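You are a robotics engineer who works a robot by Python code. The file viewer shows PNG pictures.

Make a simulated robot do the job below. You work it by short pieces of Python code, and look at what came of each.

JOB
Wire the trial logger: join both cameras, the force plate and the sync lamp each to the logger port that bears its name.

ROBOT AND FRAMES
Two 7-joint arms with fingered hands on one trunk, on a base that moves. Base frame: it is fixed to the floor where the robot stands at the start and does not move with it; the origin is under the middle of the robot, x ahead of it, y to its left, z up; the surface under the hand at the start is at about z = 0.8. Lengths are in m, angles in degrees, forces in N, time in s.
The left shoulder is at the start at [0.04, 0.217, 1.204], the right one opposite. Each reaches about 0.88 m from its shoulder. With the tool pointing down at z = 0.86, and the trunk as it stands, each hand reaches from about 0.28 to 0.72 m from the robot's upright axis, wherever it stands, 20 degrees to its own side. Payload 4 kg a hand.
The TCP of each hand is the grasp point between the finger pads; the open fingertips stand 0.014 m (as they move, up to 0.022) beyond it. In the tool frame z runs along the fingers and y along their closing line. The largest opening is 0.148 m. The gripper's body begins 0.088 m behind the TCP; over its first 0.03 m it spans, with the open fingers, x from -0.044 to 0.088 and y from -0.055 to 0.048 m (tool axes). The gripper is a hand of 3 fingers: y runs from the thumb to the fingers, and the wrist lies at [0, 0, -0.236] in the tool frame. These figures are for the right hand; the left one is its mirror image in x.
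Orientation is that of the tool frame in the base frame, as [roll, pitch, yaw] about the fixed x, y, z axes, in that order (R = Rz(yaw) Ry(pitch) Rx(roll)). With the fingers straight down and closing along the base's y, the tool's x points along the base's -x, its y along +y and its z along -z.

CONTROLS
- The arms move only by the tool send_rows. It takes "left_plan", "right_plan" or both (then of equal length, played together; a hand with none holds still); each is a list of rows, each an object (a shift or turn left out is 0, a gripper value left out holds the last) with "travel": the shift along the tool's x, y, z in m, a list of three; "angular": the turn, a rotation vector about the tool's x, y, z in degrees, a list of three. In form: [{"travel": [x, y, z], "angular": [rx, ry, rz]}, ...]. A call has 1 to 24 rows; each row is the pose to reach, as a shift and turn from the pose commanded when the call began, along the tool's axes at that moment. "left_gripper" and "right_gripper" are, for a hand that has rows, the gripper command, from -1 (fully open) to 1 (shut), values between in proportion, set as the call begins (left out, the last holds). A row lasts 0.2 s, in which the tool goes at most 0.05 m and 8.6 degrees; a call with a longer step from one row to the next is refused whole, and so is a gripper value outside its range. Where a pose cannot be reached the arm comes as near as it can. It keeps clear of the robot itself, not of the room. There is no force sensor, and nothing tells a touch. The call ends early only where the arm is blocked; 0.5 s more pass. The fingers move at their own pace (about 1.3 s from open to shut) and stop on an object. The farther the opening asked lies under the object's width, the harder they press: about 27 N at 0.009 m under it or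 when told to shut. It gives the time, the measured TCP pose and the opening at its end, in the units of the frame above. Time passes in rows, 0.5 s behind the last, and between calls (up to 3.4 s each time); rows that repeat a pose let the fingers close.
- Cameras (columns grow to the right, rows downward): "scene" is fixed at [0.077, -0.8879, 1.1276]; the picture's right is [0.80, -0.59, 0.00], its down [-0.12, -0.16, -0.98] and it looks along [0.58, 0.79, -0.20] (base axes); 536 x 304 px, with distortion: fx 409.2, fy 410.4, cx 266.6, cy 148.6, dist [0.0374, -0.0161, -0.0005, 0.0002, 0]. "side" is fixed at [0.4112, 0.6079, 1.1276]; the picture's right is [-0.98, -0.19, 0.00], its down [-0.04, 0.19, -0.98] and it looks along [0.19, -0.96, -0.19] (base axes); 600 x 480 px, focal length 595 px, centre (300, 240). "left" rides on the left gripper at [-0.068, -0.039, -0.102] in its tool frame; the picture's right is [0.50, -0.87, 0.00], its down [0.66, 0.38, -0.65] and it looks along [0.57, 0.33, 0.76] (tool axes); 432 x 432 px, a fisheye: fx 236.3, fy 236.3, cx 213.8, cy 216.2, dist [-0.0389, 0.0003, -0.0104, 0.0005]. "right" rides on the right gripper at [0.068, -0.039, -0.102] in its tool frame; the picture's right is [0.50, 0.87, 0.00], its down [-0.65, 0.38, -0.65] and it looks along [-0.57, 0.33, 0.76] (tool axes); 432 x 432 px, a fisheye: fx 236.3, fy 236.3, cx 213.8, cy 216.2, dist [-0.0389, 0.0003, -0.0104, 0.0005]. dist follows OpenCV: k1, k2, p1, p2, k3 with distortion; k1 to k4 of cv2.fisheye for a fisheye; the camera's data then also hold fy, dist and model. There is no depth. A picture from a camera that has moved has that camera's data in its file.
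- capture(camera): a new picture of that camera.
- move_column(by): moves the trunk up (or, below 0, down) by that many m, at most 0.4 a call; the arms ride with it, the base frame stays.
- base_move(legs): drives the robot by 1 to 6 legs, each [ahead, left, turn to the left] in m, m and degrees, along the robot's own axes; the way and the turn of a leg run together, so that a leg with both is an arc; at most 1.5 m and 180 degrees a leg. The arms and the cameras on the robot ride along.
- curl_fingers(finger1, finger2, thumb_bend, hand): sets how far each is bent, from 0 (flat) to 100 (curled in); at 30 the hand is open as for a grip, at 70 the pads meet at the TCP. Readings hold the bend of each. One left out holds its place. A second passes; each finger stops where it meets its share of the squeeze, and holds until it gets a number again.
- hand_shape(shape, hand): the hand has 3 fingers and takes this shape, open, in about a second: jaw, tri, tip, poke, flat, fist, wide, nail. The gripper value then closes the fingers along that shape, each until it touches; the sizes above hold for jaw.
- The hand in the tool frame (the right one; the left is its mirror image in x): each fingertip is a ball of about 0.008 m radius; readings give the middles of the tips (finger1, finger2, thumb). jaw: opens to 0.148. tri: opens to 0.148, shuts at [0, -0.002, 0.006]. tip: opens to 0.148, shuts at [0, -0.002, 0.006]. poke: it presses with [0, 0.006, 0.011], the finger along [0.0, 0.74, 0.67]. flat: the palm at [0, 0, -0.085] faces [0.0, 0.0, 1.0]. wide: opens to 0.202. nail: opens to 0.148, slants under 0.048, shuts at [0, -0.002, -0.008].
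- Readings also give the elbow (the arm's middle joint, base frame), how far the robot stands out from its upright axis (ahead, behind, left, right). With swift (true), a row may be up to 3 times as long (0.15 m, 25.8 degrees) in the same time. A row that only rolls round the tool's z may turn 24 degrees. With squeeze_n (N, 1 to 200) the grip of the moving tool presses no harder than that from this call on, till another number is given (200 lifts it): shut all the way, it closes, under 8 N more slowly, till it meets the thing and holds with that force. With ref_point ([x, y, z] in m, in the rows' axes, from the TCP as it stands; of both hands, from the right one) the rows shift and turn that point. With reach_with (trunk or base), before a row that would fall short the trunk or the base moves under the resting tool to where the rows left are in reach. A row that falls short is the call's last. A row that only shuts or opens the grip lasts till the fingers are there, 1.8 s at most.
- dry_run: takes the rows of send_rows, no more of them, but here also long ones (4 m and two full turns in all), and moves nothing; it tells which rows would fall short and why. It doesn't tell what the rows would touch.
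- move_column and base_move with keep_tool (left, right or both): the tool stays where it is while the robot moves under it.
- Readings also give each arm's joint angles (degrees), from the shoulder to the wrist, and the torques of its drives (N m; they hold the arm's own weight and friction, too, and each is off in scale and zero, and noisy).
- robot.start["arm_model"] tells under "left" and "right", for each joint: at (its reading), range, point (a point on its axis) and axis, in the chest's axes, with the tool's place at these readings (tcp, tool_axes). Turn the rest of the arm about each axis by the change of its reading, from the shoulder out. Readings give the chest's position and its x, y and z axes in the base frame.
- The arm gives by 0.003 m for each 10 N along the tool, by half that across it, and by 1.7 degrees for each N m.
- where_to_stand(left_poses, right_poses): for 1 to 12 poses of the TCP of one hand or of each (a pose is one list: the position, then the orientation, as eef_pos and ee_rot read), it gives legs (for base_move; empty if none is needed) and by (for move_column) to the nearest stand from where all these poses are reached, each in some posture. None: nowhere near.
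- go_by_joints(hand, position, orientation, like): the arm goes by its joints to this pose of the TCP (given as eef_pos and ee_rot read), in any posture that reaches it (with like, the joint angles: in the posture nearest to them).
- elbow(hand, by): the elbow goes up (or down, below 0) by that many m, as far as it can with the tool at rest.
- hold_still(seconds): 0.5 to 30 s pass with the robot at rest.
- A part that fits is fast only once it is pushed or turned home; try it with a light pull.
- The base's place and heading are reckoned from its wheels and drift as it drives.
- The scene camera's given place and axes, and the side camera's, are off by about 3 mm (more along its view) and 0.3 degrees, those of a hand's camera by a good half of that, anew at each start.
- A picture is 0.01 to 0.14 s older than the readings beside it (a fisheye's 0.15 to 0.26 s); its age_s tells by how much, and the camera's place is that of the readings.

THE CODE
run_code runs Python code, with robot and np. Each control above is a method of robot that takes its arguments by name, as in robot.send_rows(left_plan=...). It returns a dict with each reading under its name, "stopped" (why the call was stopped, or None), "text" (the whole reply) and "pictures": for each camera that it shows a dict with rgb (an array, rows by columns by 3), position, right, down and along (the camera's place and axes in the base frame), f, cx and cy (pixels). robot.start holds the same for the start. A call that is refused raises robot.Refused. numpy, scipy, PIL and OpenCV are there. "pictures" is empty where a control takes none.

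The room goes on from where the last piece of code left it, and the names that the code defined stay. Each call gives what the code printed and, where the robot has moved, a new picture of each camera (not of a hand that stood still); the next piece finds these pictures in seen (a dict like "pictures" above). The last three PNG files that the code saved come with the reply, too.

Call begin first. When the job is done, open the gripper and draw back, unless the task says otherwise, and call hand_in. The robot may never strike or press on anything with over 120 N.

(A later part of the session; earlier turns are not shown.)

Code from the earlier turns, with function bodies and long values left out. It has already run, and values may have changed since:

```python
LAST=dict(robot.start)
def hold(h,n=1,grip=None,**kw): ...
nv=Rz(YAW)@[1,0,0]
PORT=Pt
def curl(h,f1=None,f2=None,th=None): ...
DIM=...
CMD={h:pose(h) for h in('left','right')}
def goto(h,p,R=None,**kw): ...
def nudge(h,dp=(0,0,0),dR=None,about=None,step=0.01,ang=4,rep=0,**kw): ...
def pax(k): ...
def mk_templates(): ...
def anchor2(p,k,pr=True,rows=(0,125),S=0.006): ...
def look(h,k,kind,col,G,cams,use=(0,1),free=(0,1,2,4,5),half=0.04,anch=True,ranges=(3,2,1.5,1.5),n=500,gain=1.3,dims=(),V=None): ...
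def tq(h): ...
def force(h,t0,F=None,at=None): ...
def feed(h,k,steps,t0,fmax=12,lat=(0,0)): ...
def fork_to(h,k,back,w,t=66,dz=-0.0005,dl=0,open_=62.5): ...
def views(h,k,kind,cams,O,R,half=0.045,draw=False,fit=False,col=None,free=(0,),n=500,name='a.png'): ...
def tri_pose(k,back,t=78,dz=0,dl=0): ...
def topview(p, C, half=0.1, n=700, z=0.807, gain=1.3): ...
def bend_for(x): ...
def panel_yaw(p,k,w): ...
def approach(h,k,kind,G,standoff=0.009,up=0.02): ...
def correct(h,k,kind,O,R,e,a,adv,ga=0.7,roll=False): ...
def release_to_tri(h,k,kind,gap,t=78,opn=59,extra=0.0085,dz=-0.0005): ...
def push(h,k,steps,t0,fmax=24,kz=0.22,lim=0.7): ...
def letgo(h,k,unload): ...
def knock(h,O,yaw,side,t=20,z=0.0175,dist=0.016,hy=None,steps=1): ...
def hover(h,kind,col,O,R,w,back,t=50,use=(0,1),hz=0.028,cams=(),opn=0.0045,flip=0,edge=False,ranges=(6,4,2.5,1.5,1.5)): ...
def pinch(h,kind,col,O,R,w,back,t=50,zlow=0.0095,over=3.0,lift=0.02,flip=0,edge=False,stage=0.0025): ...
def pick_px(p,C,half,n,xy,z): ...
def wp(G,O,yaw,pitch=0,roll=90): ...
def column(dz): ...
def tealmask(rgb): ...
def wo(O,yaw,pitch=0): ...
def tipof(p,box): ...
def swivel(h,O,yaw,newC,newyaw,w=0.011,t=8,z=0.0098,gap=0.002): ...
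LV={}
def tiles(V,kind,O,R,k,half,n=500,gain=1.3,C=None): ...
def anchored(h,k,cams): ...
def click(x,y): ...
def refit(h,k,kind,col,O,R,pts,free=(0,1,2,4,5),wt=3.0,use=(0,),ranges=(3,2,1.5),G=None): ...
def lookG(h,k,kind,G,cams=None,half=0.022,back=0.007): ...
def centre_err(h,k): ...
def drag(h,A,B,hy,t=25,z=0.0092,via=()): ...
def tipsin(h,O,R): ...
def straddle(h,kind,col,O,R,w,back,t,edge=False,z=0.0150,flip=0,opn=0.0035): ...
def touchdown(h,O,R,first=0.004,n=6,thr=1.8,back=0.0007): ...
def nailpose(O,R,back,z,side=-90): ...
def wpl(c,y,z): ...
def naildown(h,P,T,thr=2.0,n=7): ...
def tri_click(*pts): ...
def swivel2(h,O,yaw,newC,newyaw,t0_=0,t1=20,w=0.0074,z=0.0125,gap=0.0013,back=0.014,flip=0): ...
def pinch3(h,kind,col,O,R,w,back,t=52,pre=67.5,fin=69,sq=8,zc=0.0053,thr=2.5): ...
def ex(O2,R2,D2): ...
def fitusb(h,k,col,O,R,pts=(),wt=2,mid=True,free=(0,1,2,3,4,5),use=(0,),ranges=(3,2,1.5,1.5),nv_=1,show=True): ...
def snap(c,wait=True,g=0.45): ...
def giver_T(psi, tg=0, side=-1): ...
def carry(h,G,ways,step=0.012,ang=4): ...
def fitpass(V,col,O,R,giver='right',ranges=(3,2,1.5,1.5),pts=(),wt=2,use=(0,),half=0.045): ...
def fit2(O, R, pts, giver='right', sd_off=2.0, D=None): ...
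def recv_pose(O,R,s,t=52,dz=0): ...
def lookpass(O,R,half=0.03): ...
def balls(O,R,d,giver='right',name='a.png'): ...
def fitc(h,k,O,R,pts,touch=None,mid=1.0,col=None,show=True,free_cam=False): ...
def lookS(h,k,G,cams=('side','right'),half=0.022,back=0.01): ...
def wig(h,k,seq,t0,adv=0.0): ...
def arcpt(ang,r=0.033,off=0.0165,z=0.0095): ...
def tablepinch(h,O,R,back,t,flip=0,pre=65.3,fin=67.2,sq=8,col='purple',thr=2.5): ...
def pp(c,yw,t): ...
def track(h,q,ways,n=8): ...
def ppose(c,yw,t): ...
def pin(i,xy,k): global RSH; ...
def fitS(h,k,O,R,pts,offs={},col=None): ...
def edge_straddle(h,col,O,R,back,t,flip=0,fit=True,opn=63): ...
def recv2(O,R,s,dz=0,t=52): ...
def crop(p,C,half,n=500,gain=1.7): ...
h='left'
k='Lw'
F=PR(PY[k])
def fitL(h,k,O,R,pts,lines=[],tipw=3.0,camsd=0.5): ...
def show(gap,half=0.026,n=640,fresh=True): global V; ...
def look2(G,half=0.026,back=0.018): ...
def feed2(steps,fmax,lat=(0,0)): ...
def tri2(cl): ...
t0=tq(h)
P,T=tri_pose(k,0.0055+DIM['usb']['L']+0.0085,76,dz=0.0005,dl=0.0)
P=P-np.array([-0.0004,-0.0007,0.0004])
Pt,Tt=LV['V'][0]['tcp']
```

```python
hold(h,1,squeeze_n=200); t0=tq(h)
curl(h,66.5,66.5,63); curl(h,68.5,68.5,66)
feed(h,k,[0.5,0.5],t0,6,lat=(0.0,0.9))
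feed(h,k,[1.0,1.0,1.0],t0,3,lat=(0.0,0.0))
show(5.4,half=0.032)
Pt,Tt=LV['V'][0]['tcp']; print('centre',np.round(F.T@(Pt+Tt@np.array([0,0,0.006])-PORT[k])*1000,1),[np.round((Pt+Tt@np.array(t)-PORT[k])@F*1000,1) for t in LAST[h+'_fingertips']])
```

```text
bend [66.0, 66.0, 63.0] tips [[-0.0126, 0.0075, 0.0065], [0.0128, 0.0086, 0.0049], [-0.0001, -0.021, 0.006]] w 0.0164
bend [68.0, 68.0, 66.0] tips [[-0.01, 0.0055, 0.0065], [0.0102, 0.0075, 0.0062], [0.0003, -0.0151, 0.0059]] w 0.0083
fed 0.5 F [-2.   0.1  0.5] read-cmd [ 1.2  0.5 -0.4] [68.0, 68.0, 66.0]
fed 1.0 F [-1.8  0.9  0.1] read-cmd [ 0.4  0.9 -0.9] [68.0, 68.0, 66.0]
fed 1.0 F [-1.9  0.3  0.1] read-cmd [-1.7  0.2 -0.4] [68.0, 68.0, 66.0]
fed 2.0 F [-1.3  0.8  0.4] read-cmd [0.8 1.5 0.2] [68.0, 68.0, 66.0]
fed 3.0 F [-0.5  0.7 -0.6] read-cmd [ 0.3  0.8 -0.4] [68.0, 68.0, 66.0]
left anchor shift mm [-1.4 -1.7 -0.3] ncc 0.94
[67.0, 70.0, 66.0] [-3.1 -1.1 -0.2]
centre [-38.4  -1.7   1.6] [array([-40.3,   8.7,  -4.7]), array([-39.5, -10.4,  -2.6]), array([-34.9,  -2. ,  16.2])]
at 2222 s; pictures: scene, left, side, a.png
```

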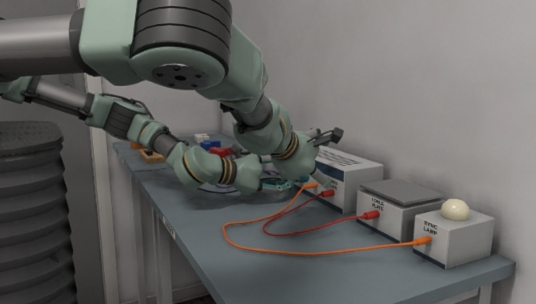

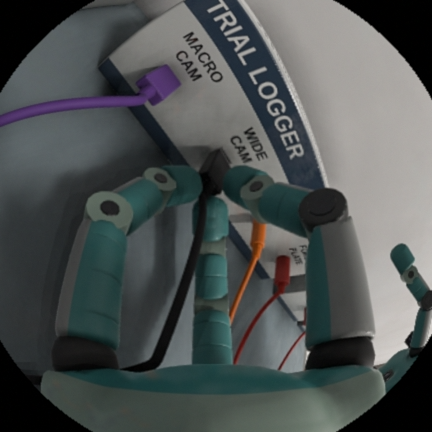

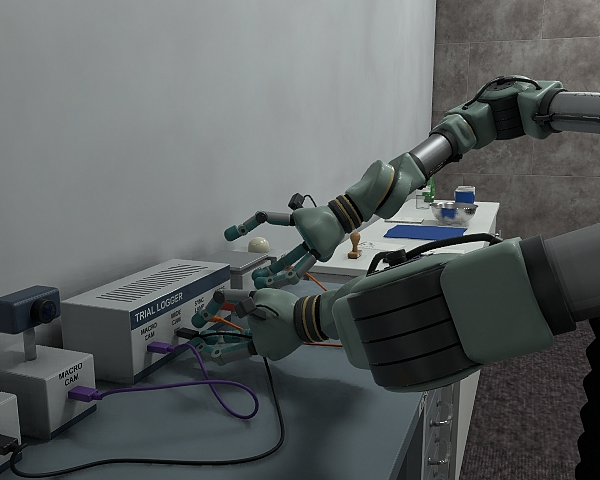

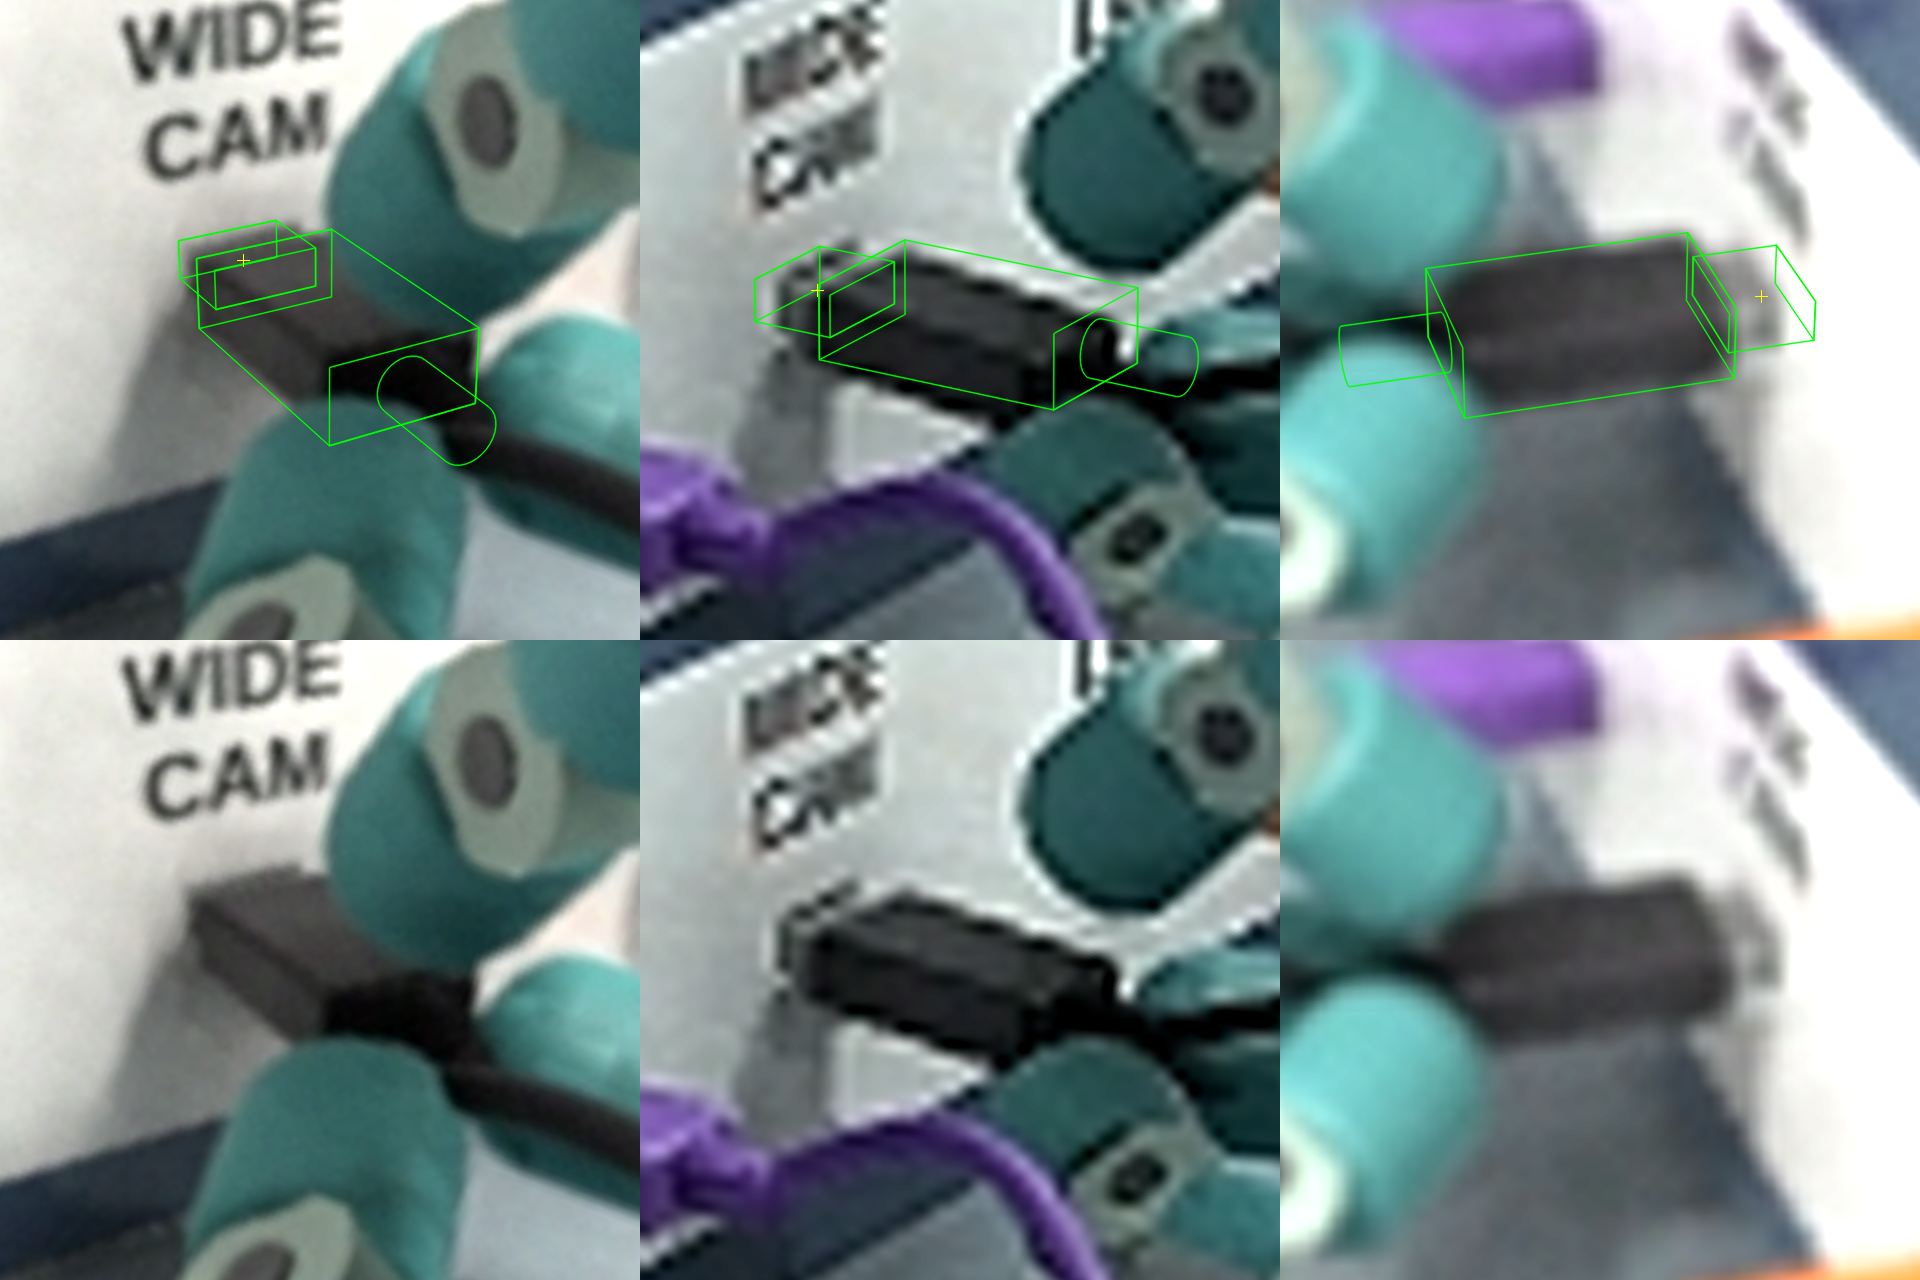

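```python
nudge(h,F@np.array([0.0065,0.0013,0.0003]),free=False,step=0.0018); print(np.round(force(h,t0,F),1),LAST[h+'_bend'])
show(3.0,half=0.032)
Pt,Tt=LV['V'][0]['tcp']; print('centre',np.round(F.T@(Pt+Tt@np.array([0,0,0.006])-PORT[k])*1000,1),[np.round((Pt+Tt@np.array(t)-PORT[k])@F*1000,1) for t in LAST[h+'_fingertips']])
```

```text
left cmd [ 0.6975 -0.1373  0.8437] read-cmd [-3.2  2.5 -1.3] [0.1 0.  0.2]
[-8.7  4.  -1.4] [65.0, 67.0, 66.0]
left anchor shift mm [-1.1 -1.  -0.8] ncc 0.87
[65.0, 67.0, 66.0] [-9.1  3.5 -1.7]
centre [-32.4   1.4   1. ] [array([-32.5,  13.5,  -9. ]), array([-33.4,  -9.6,  -5.2]), array([-28.9,   1. ,  15.7])]
at 2224 s; pictures: scene, left, side, a.png
```

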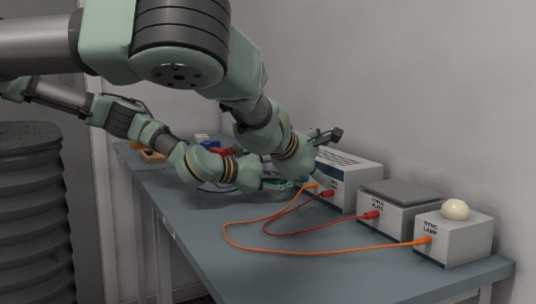

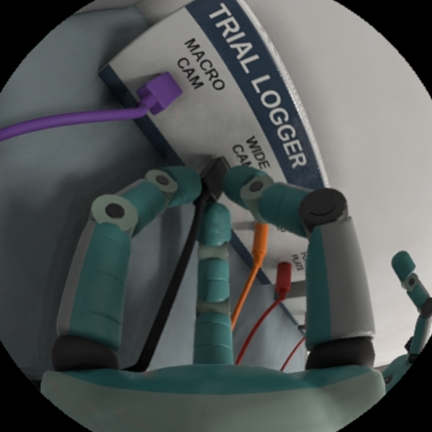

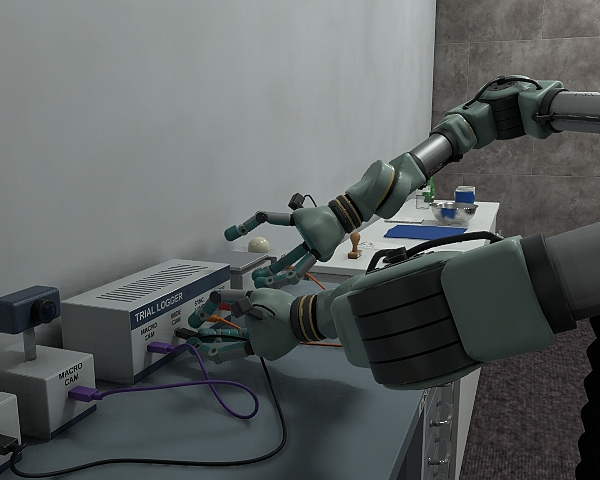

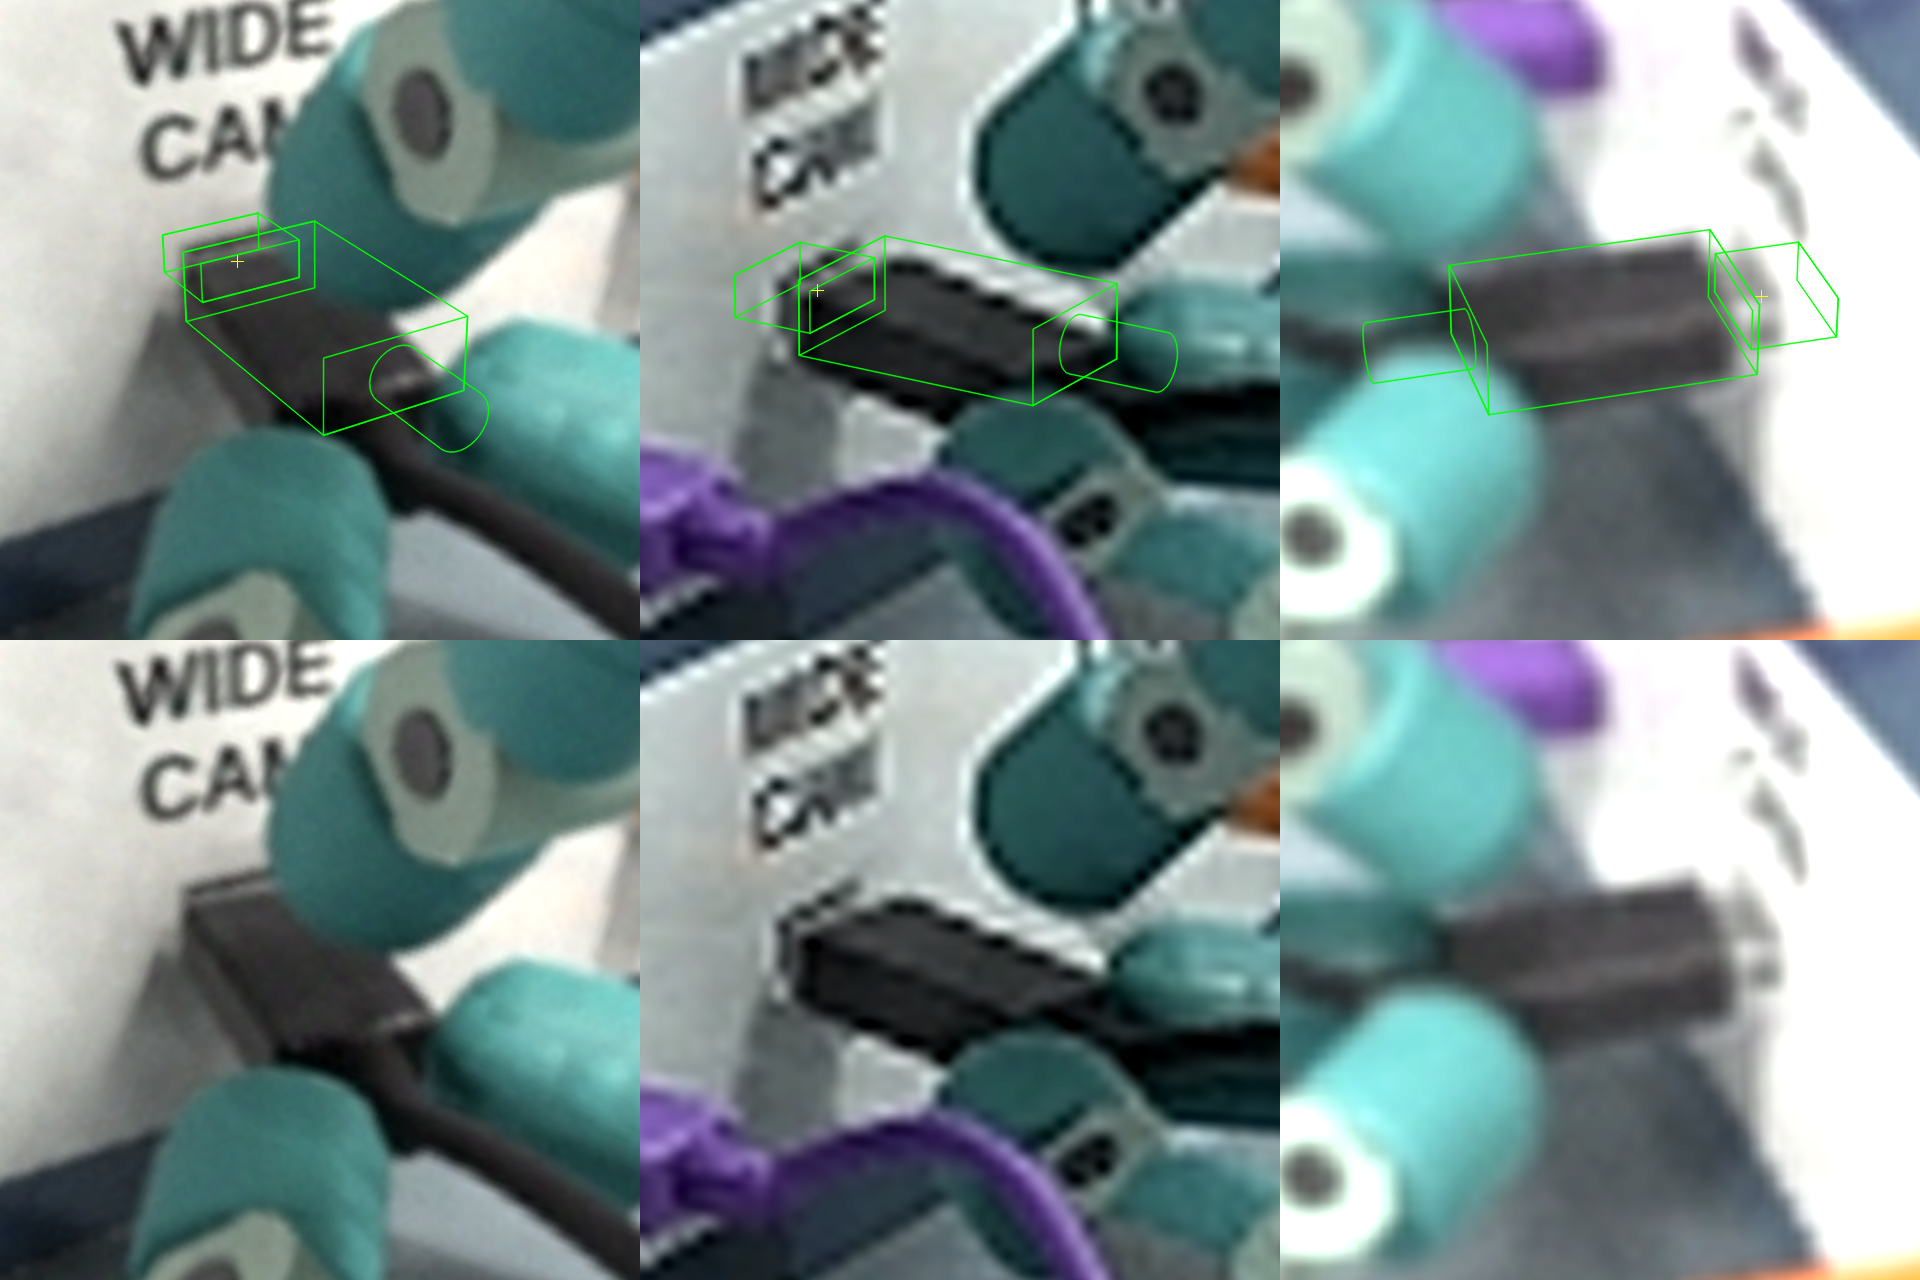

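```python
feed(h,k,[0.0],t0,20,lat=(-1.5,0.5))
curl(h,70,70,68); print(np.round(force(h,t0,F),1))
show(3.0,half=0.032)
Pt,Tt=LV['V'][0]['tcp']; print('centre',np.round(F.T@(Pt+Tt@np.array([0,0,0.006])-PORT[k])*1000,1),[np.round((Pt+Tt@np.array(t)-PORT[k])@F*1000,1) for t in LAST[h+'_fingertips']])
```

```text
fed 0.0 F [-10.7   4.4  -1.7] read-cmd [-3.   2.4 -1.7] [65.0, 68.0, 66.0]
bend [66.0, 70.0, 68.0] tips [[-0.0127, 0.0037, 0.0074], [0.0061, 0.0027, 0.0064], [-0.0006, -0.0123, 0.0056]] w 0.0052
[-9.5  0.8 -1.4]
left anchor shift mm [-1.9 -1.7 -1.5] ncc 0.95
[67.0, 70.0, 68.0] [-8.3  0.6 -1.8]
centre [-33.3  -2.1   0.9] [array([-32.9,  10.6,  -3. ]), array([-33.6,  -8.2,  -1.8]), array([-30.7,  -1.5,  12.9])]
at 2226 s; pictures: scene, left, side, a.png
```

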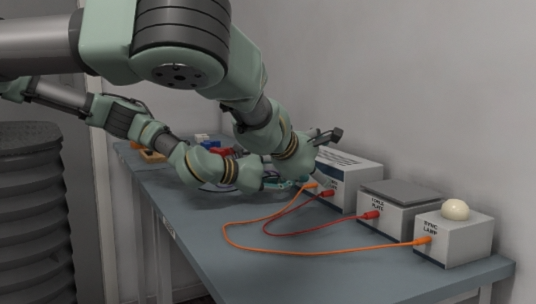

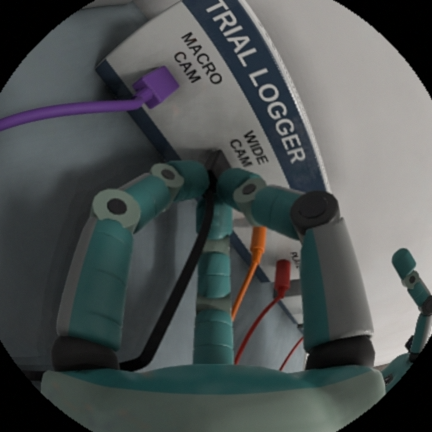

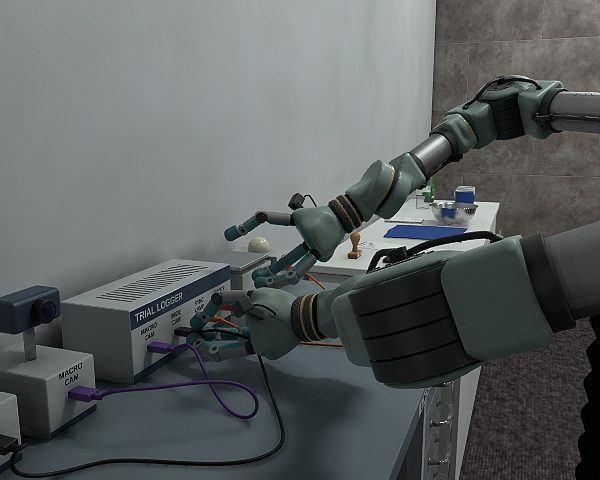

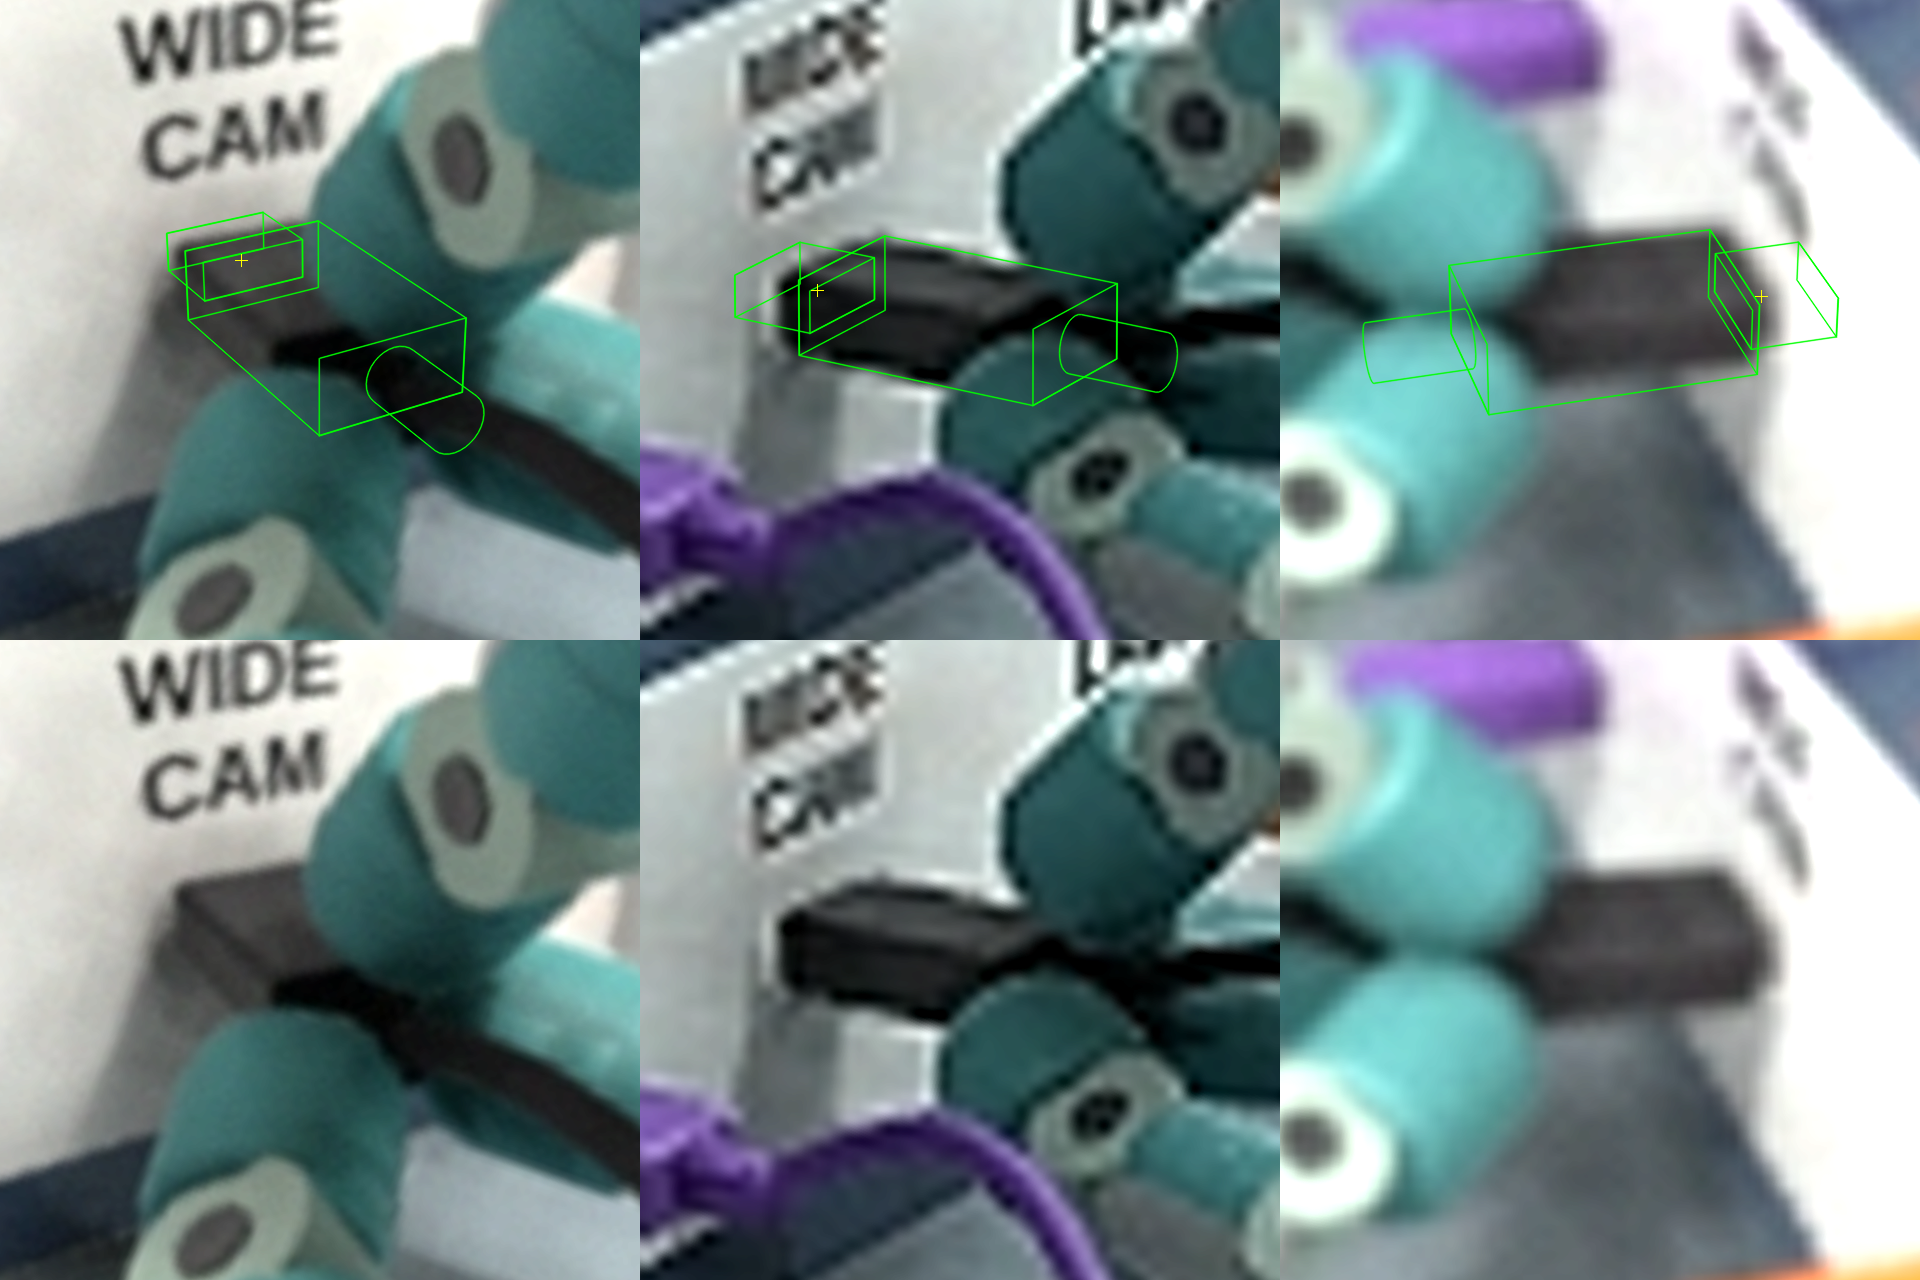

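```python
feed(h,k,[1.0,1.0],t0,17,lat=(0,-0.4))
feed(h,k,[1.0,1.0,1.0,1.0],t0,16)
show(0.0,half=0.032)
```

```text
fed 1.0 F [-12.5   1.3  -1.3] read-cmd [-5.1 -2.5 -0.2] [67.0, 70.0, 68.0]
fed 2.0 F [-12.7   1.8  -1.3] read-cmd [-5.4 -1.4 -1.7] [66.0, 71.0, 68.0]
fed 1.0 F [-14.5   2.3  -1.3] read-cmd [-6.3 -1.5 -1.8] [67.0, 71.0, 68.0]
fed 2.0 F [-12.8   4.   -2. ] read-cmd [-3.9 -0.8 -1.2] [69.0, 69.0, 68.0]
fed 3.0 F [-15.5   3.4  -4.9] read-cmd [-6.5  0.7 -3.9] [70.0, 70.0, 68.0]
left anchor shift mm [-2.9 -1.9 -3.7] ncc 0.94
[70.0, 69.0, 68.0] [-15.    4.6  -3.8]
at 2229 s; pictures: scene, side, a.png
```

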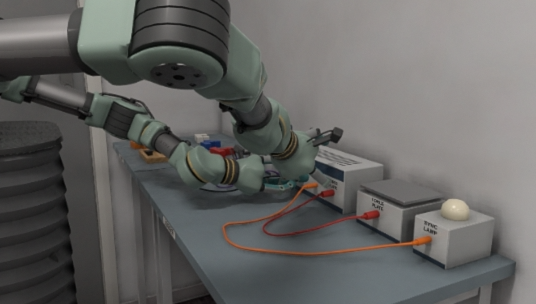

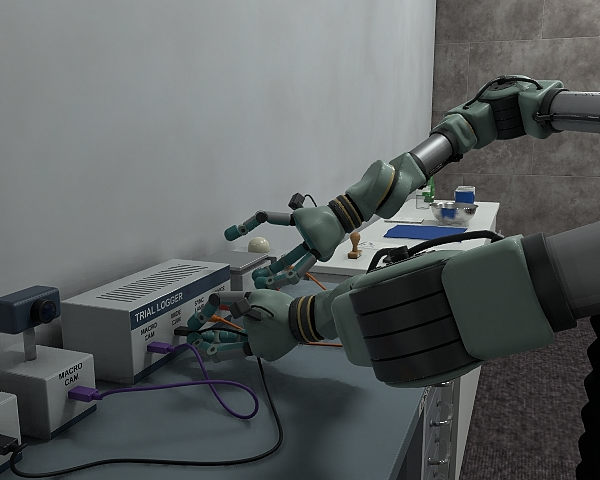

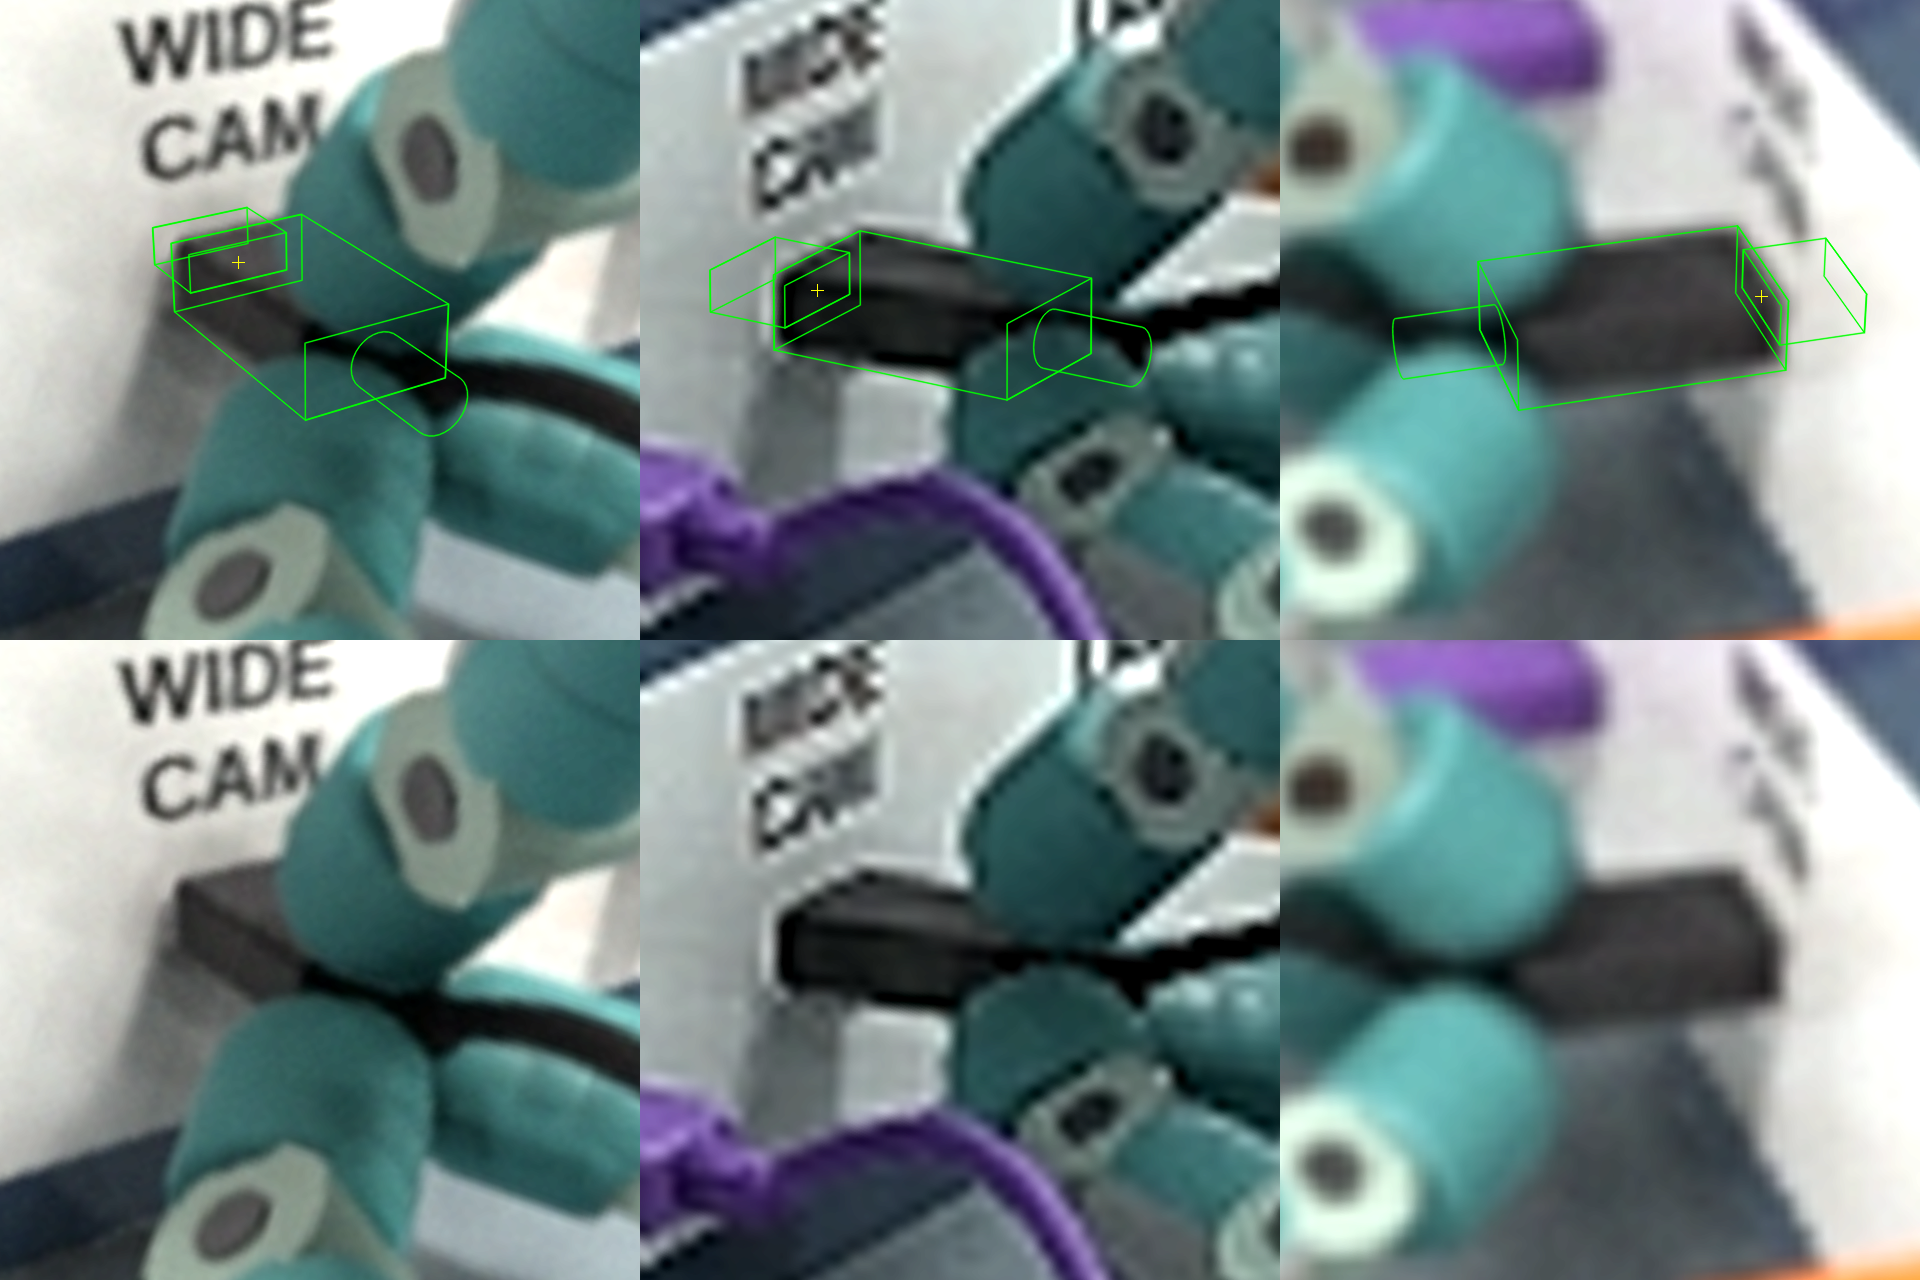

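```python
feed(h,k,[0.0],t0,30,lat=(1.5,-1.5))
feed(h,k,[-3.0],t0,30,lat=(0,0))
curl(h,65,65,63); curl(h,61,61,59)
nudge(h,-nv*0.006,free=False,step=0.003)
show(0.0,half=0.032)
```

```text
fed 0.0 F [-16.    3.   -3.3] read-cmd [-5.9 -1.  -3.2] [70.0, 70.0, 66.0]
fed -3.0 F [-10.1   1.9  -0.9] read-cmd [-3.1  0.7 -0.2] [69.0, 68.0, 70.0]
bend [65.0, 65.0, 63.0] tips [[-0.015, 0.009, 0.0068], [0.0145, 0.0089, 0.006], [-0.0002, -0.0204, 0.006]] w 0.0189
bend [61.0, 61.0, 59.0] tips [[-0.0224, 0.0127, 0.0061], [0.0211, 0.0118, 0.0059], [-0.0003, -0.028, 0.0059]] w 0.0313
left cmd [ 0.6935 -0.1366  0.8419] read-cmd [-0.   0.7  0.2] [0.1 0.1 0. ]
left anchor shift mm [-0.2 -1.4  2. ] ncc 0.79
[61.0, 61.0, 59.0] [-0.6  0.8 -0. ]
at 2235 s; pictures: scene, left, side, a.png
```

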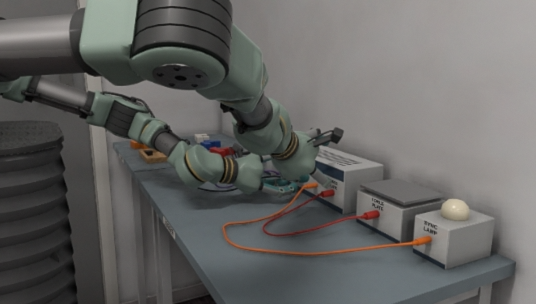

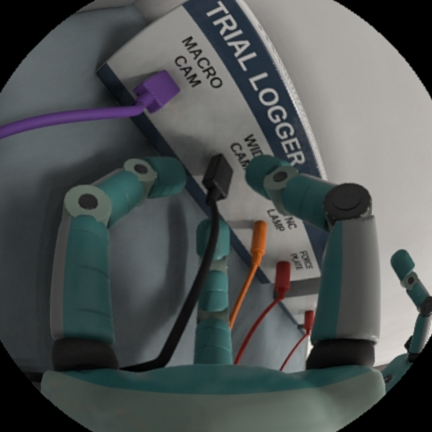

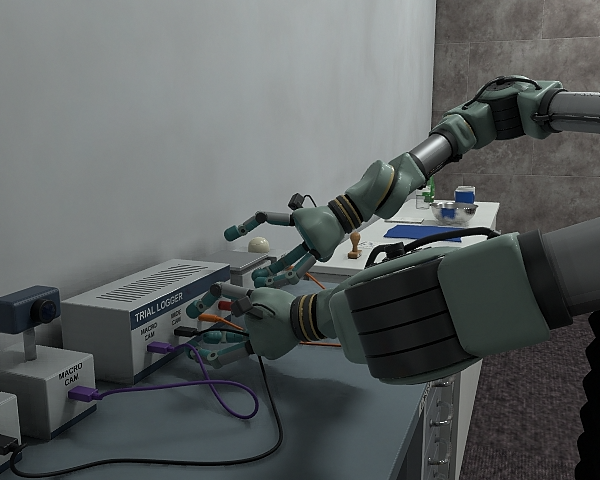

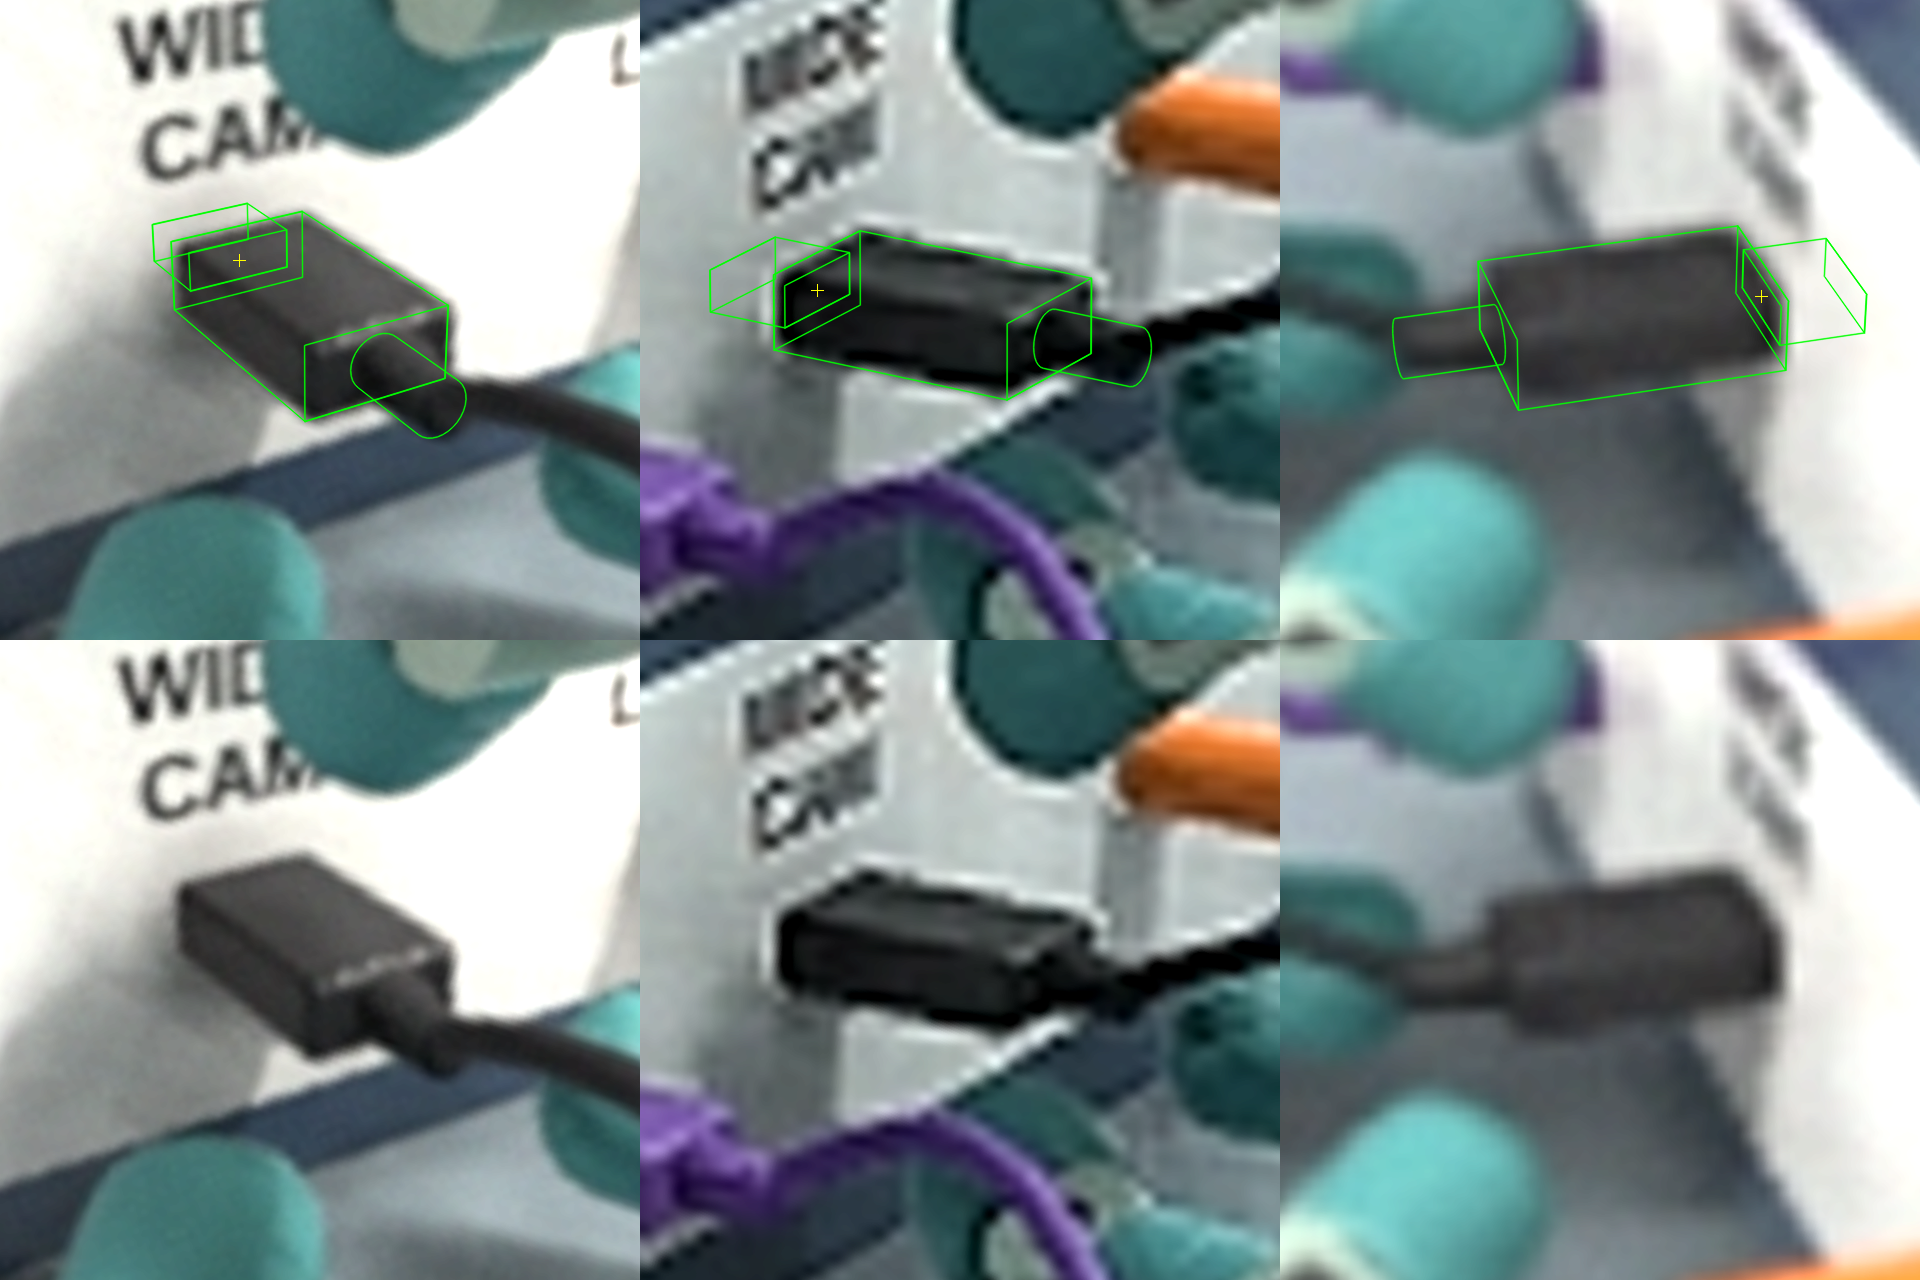

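```python
e=centre_err(h,k)
nudge(h,F@np.array([-0.0345-e[0],-e[1],0.0005-e[2]]),step=0.002); t0=tq(h)
curl(h,67,67,64); curl(h,69.8,69.8,68); print(np.round(force(h,t0,F),1))
for j in range(5):
    feed(h,k,[-0.8],t0,99)
    if force(h,t0,F)[0]>2.8: break
show(0.0,half=0.032)
```

```text
left anchor shift mm [-0.3 -1.4  2. ] ncc 0.79
tripod centre [-34.6   0.8   2.5]
left cmd [ 0.6938 -0.1373  0.84  ] read-cmd [1.7 0.6 0.3] [ 0.1  0.1 -0.1]
bend [67.0, 67.0, 64.0] tips [[-0.0117, 0.0077, 0.0067], [0.0118, 0.0066, 0.0056], [0.0, -0.0186, 0.0069]] w 0.014
bend [69.0, 69.0, 68.0] tips [[-0.0089, 0.0044, 0.0059], [0.0079, 0.0051, 0.0053], [0.0001, -0.0111, 0.0059]] w 0.0034
[ 2.4 -2.   0.1]
fed -0.8 F [ 1.  -2.4 -0.3] read-cmd [-1.1 -0.5  0.4] [69.0, 68.0, 70.0]
fed -0.8 F [ 1.2 -3.  -0.1] read-cmd [-0.6 -0.1  0.2] [69.0, 68.0, 70.0]
fed -0.8 F [ 2.6 -2.5 -0.2] read-cmd [ 0.   0.4 -0.7] [69.0, 68.0, 70.0]
fed -0.8 F [ 2.5 -2.4 -0.3] read-cmd [ 0.5  0.3 -0.6] [69.0, 68.0, 70.0]
fed -0.8 F [ 2.4 -1.4 -0.6] read-cmd [0.6 0.2 1.5] [69.0, 68.0, 67.0]
left anchor shift mm [-0.3 -0.7  0.6] ncc 0.93
[69.0, 68.0, 67.0] [ 1.3 -0.5 -0.2]
at 2242 s; pictures: scene, left, side, a.png
```

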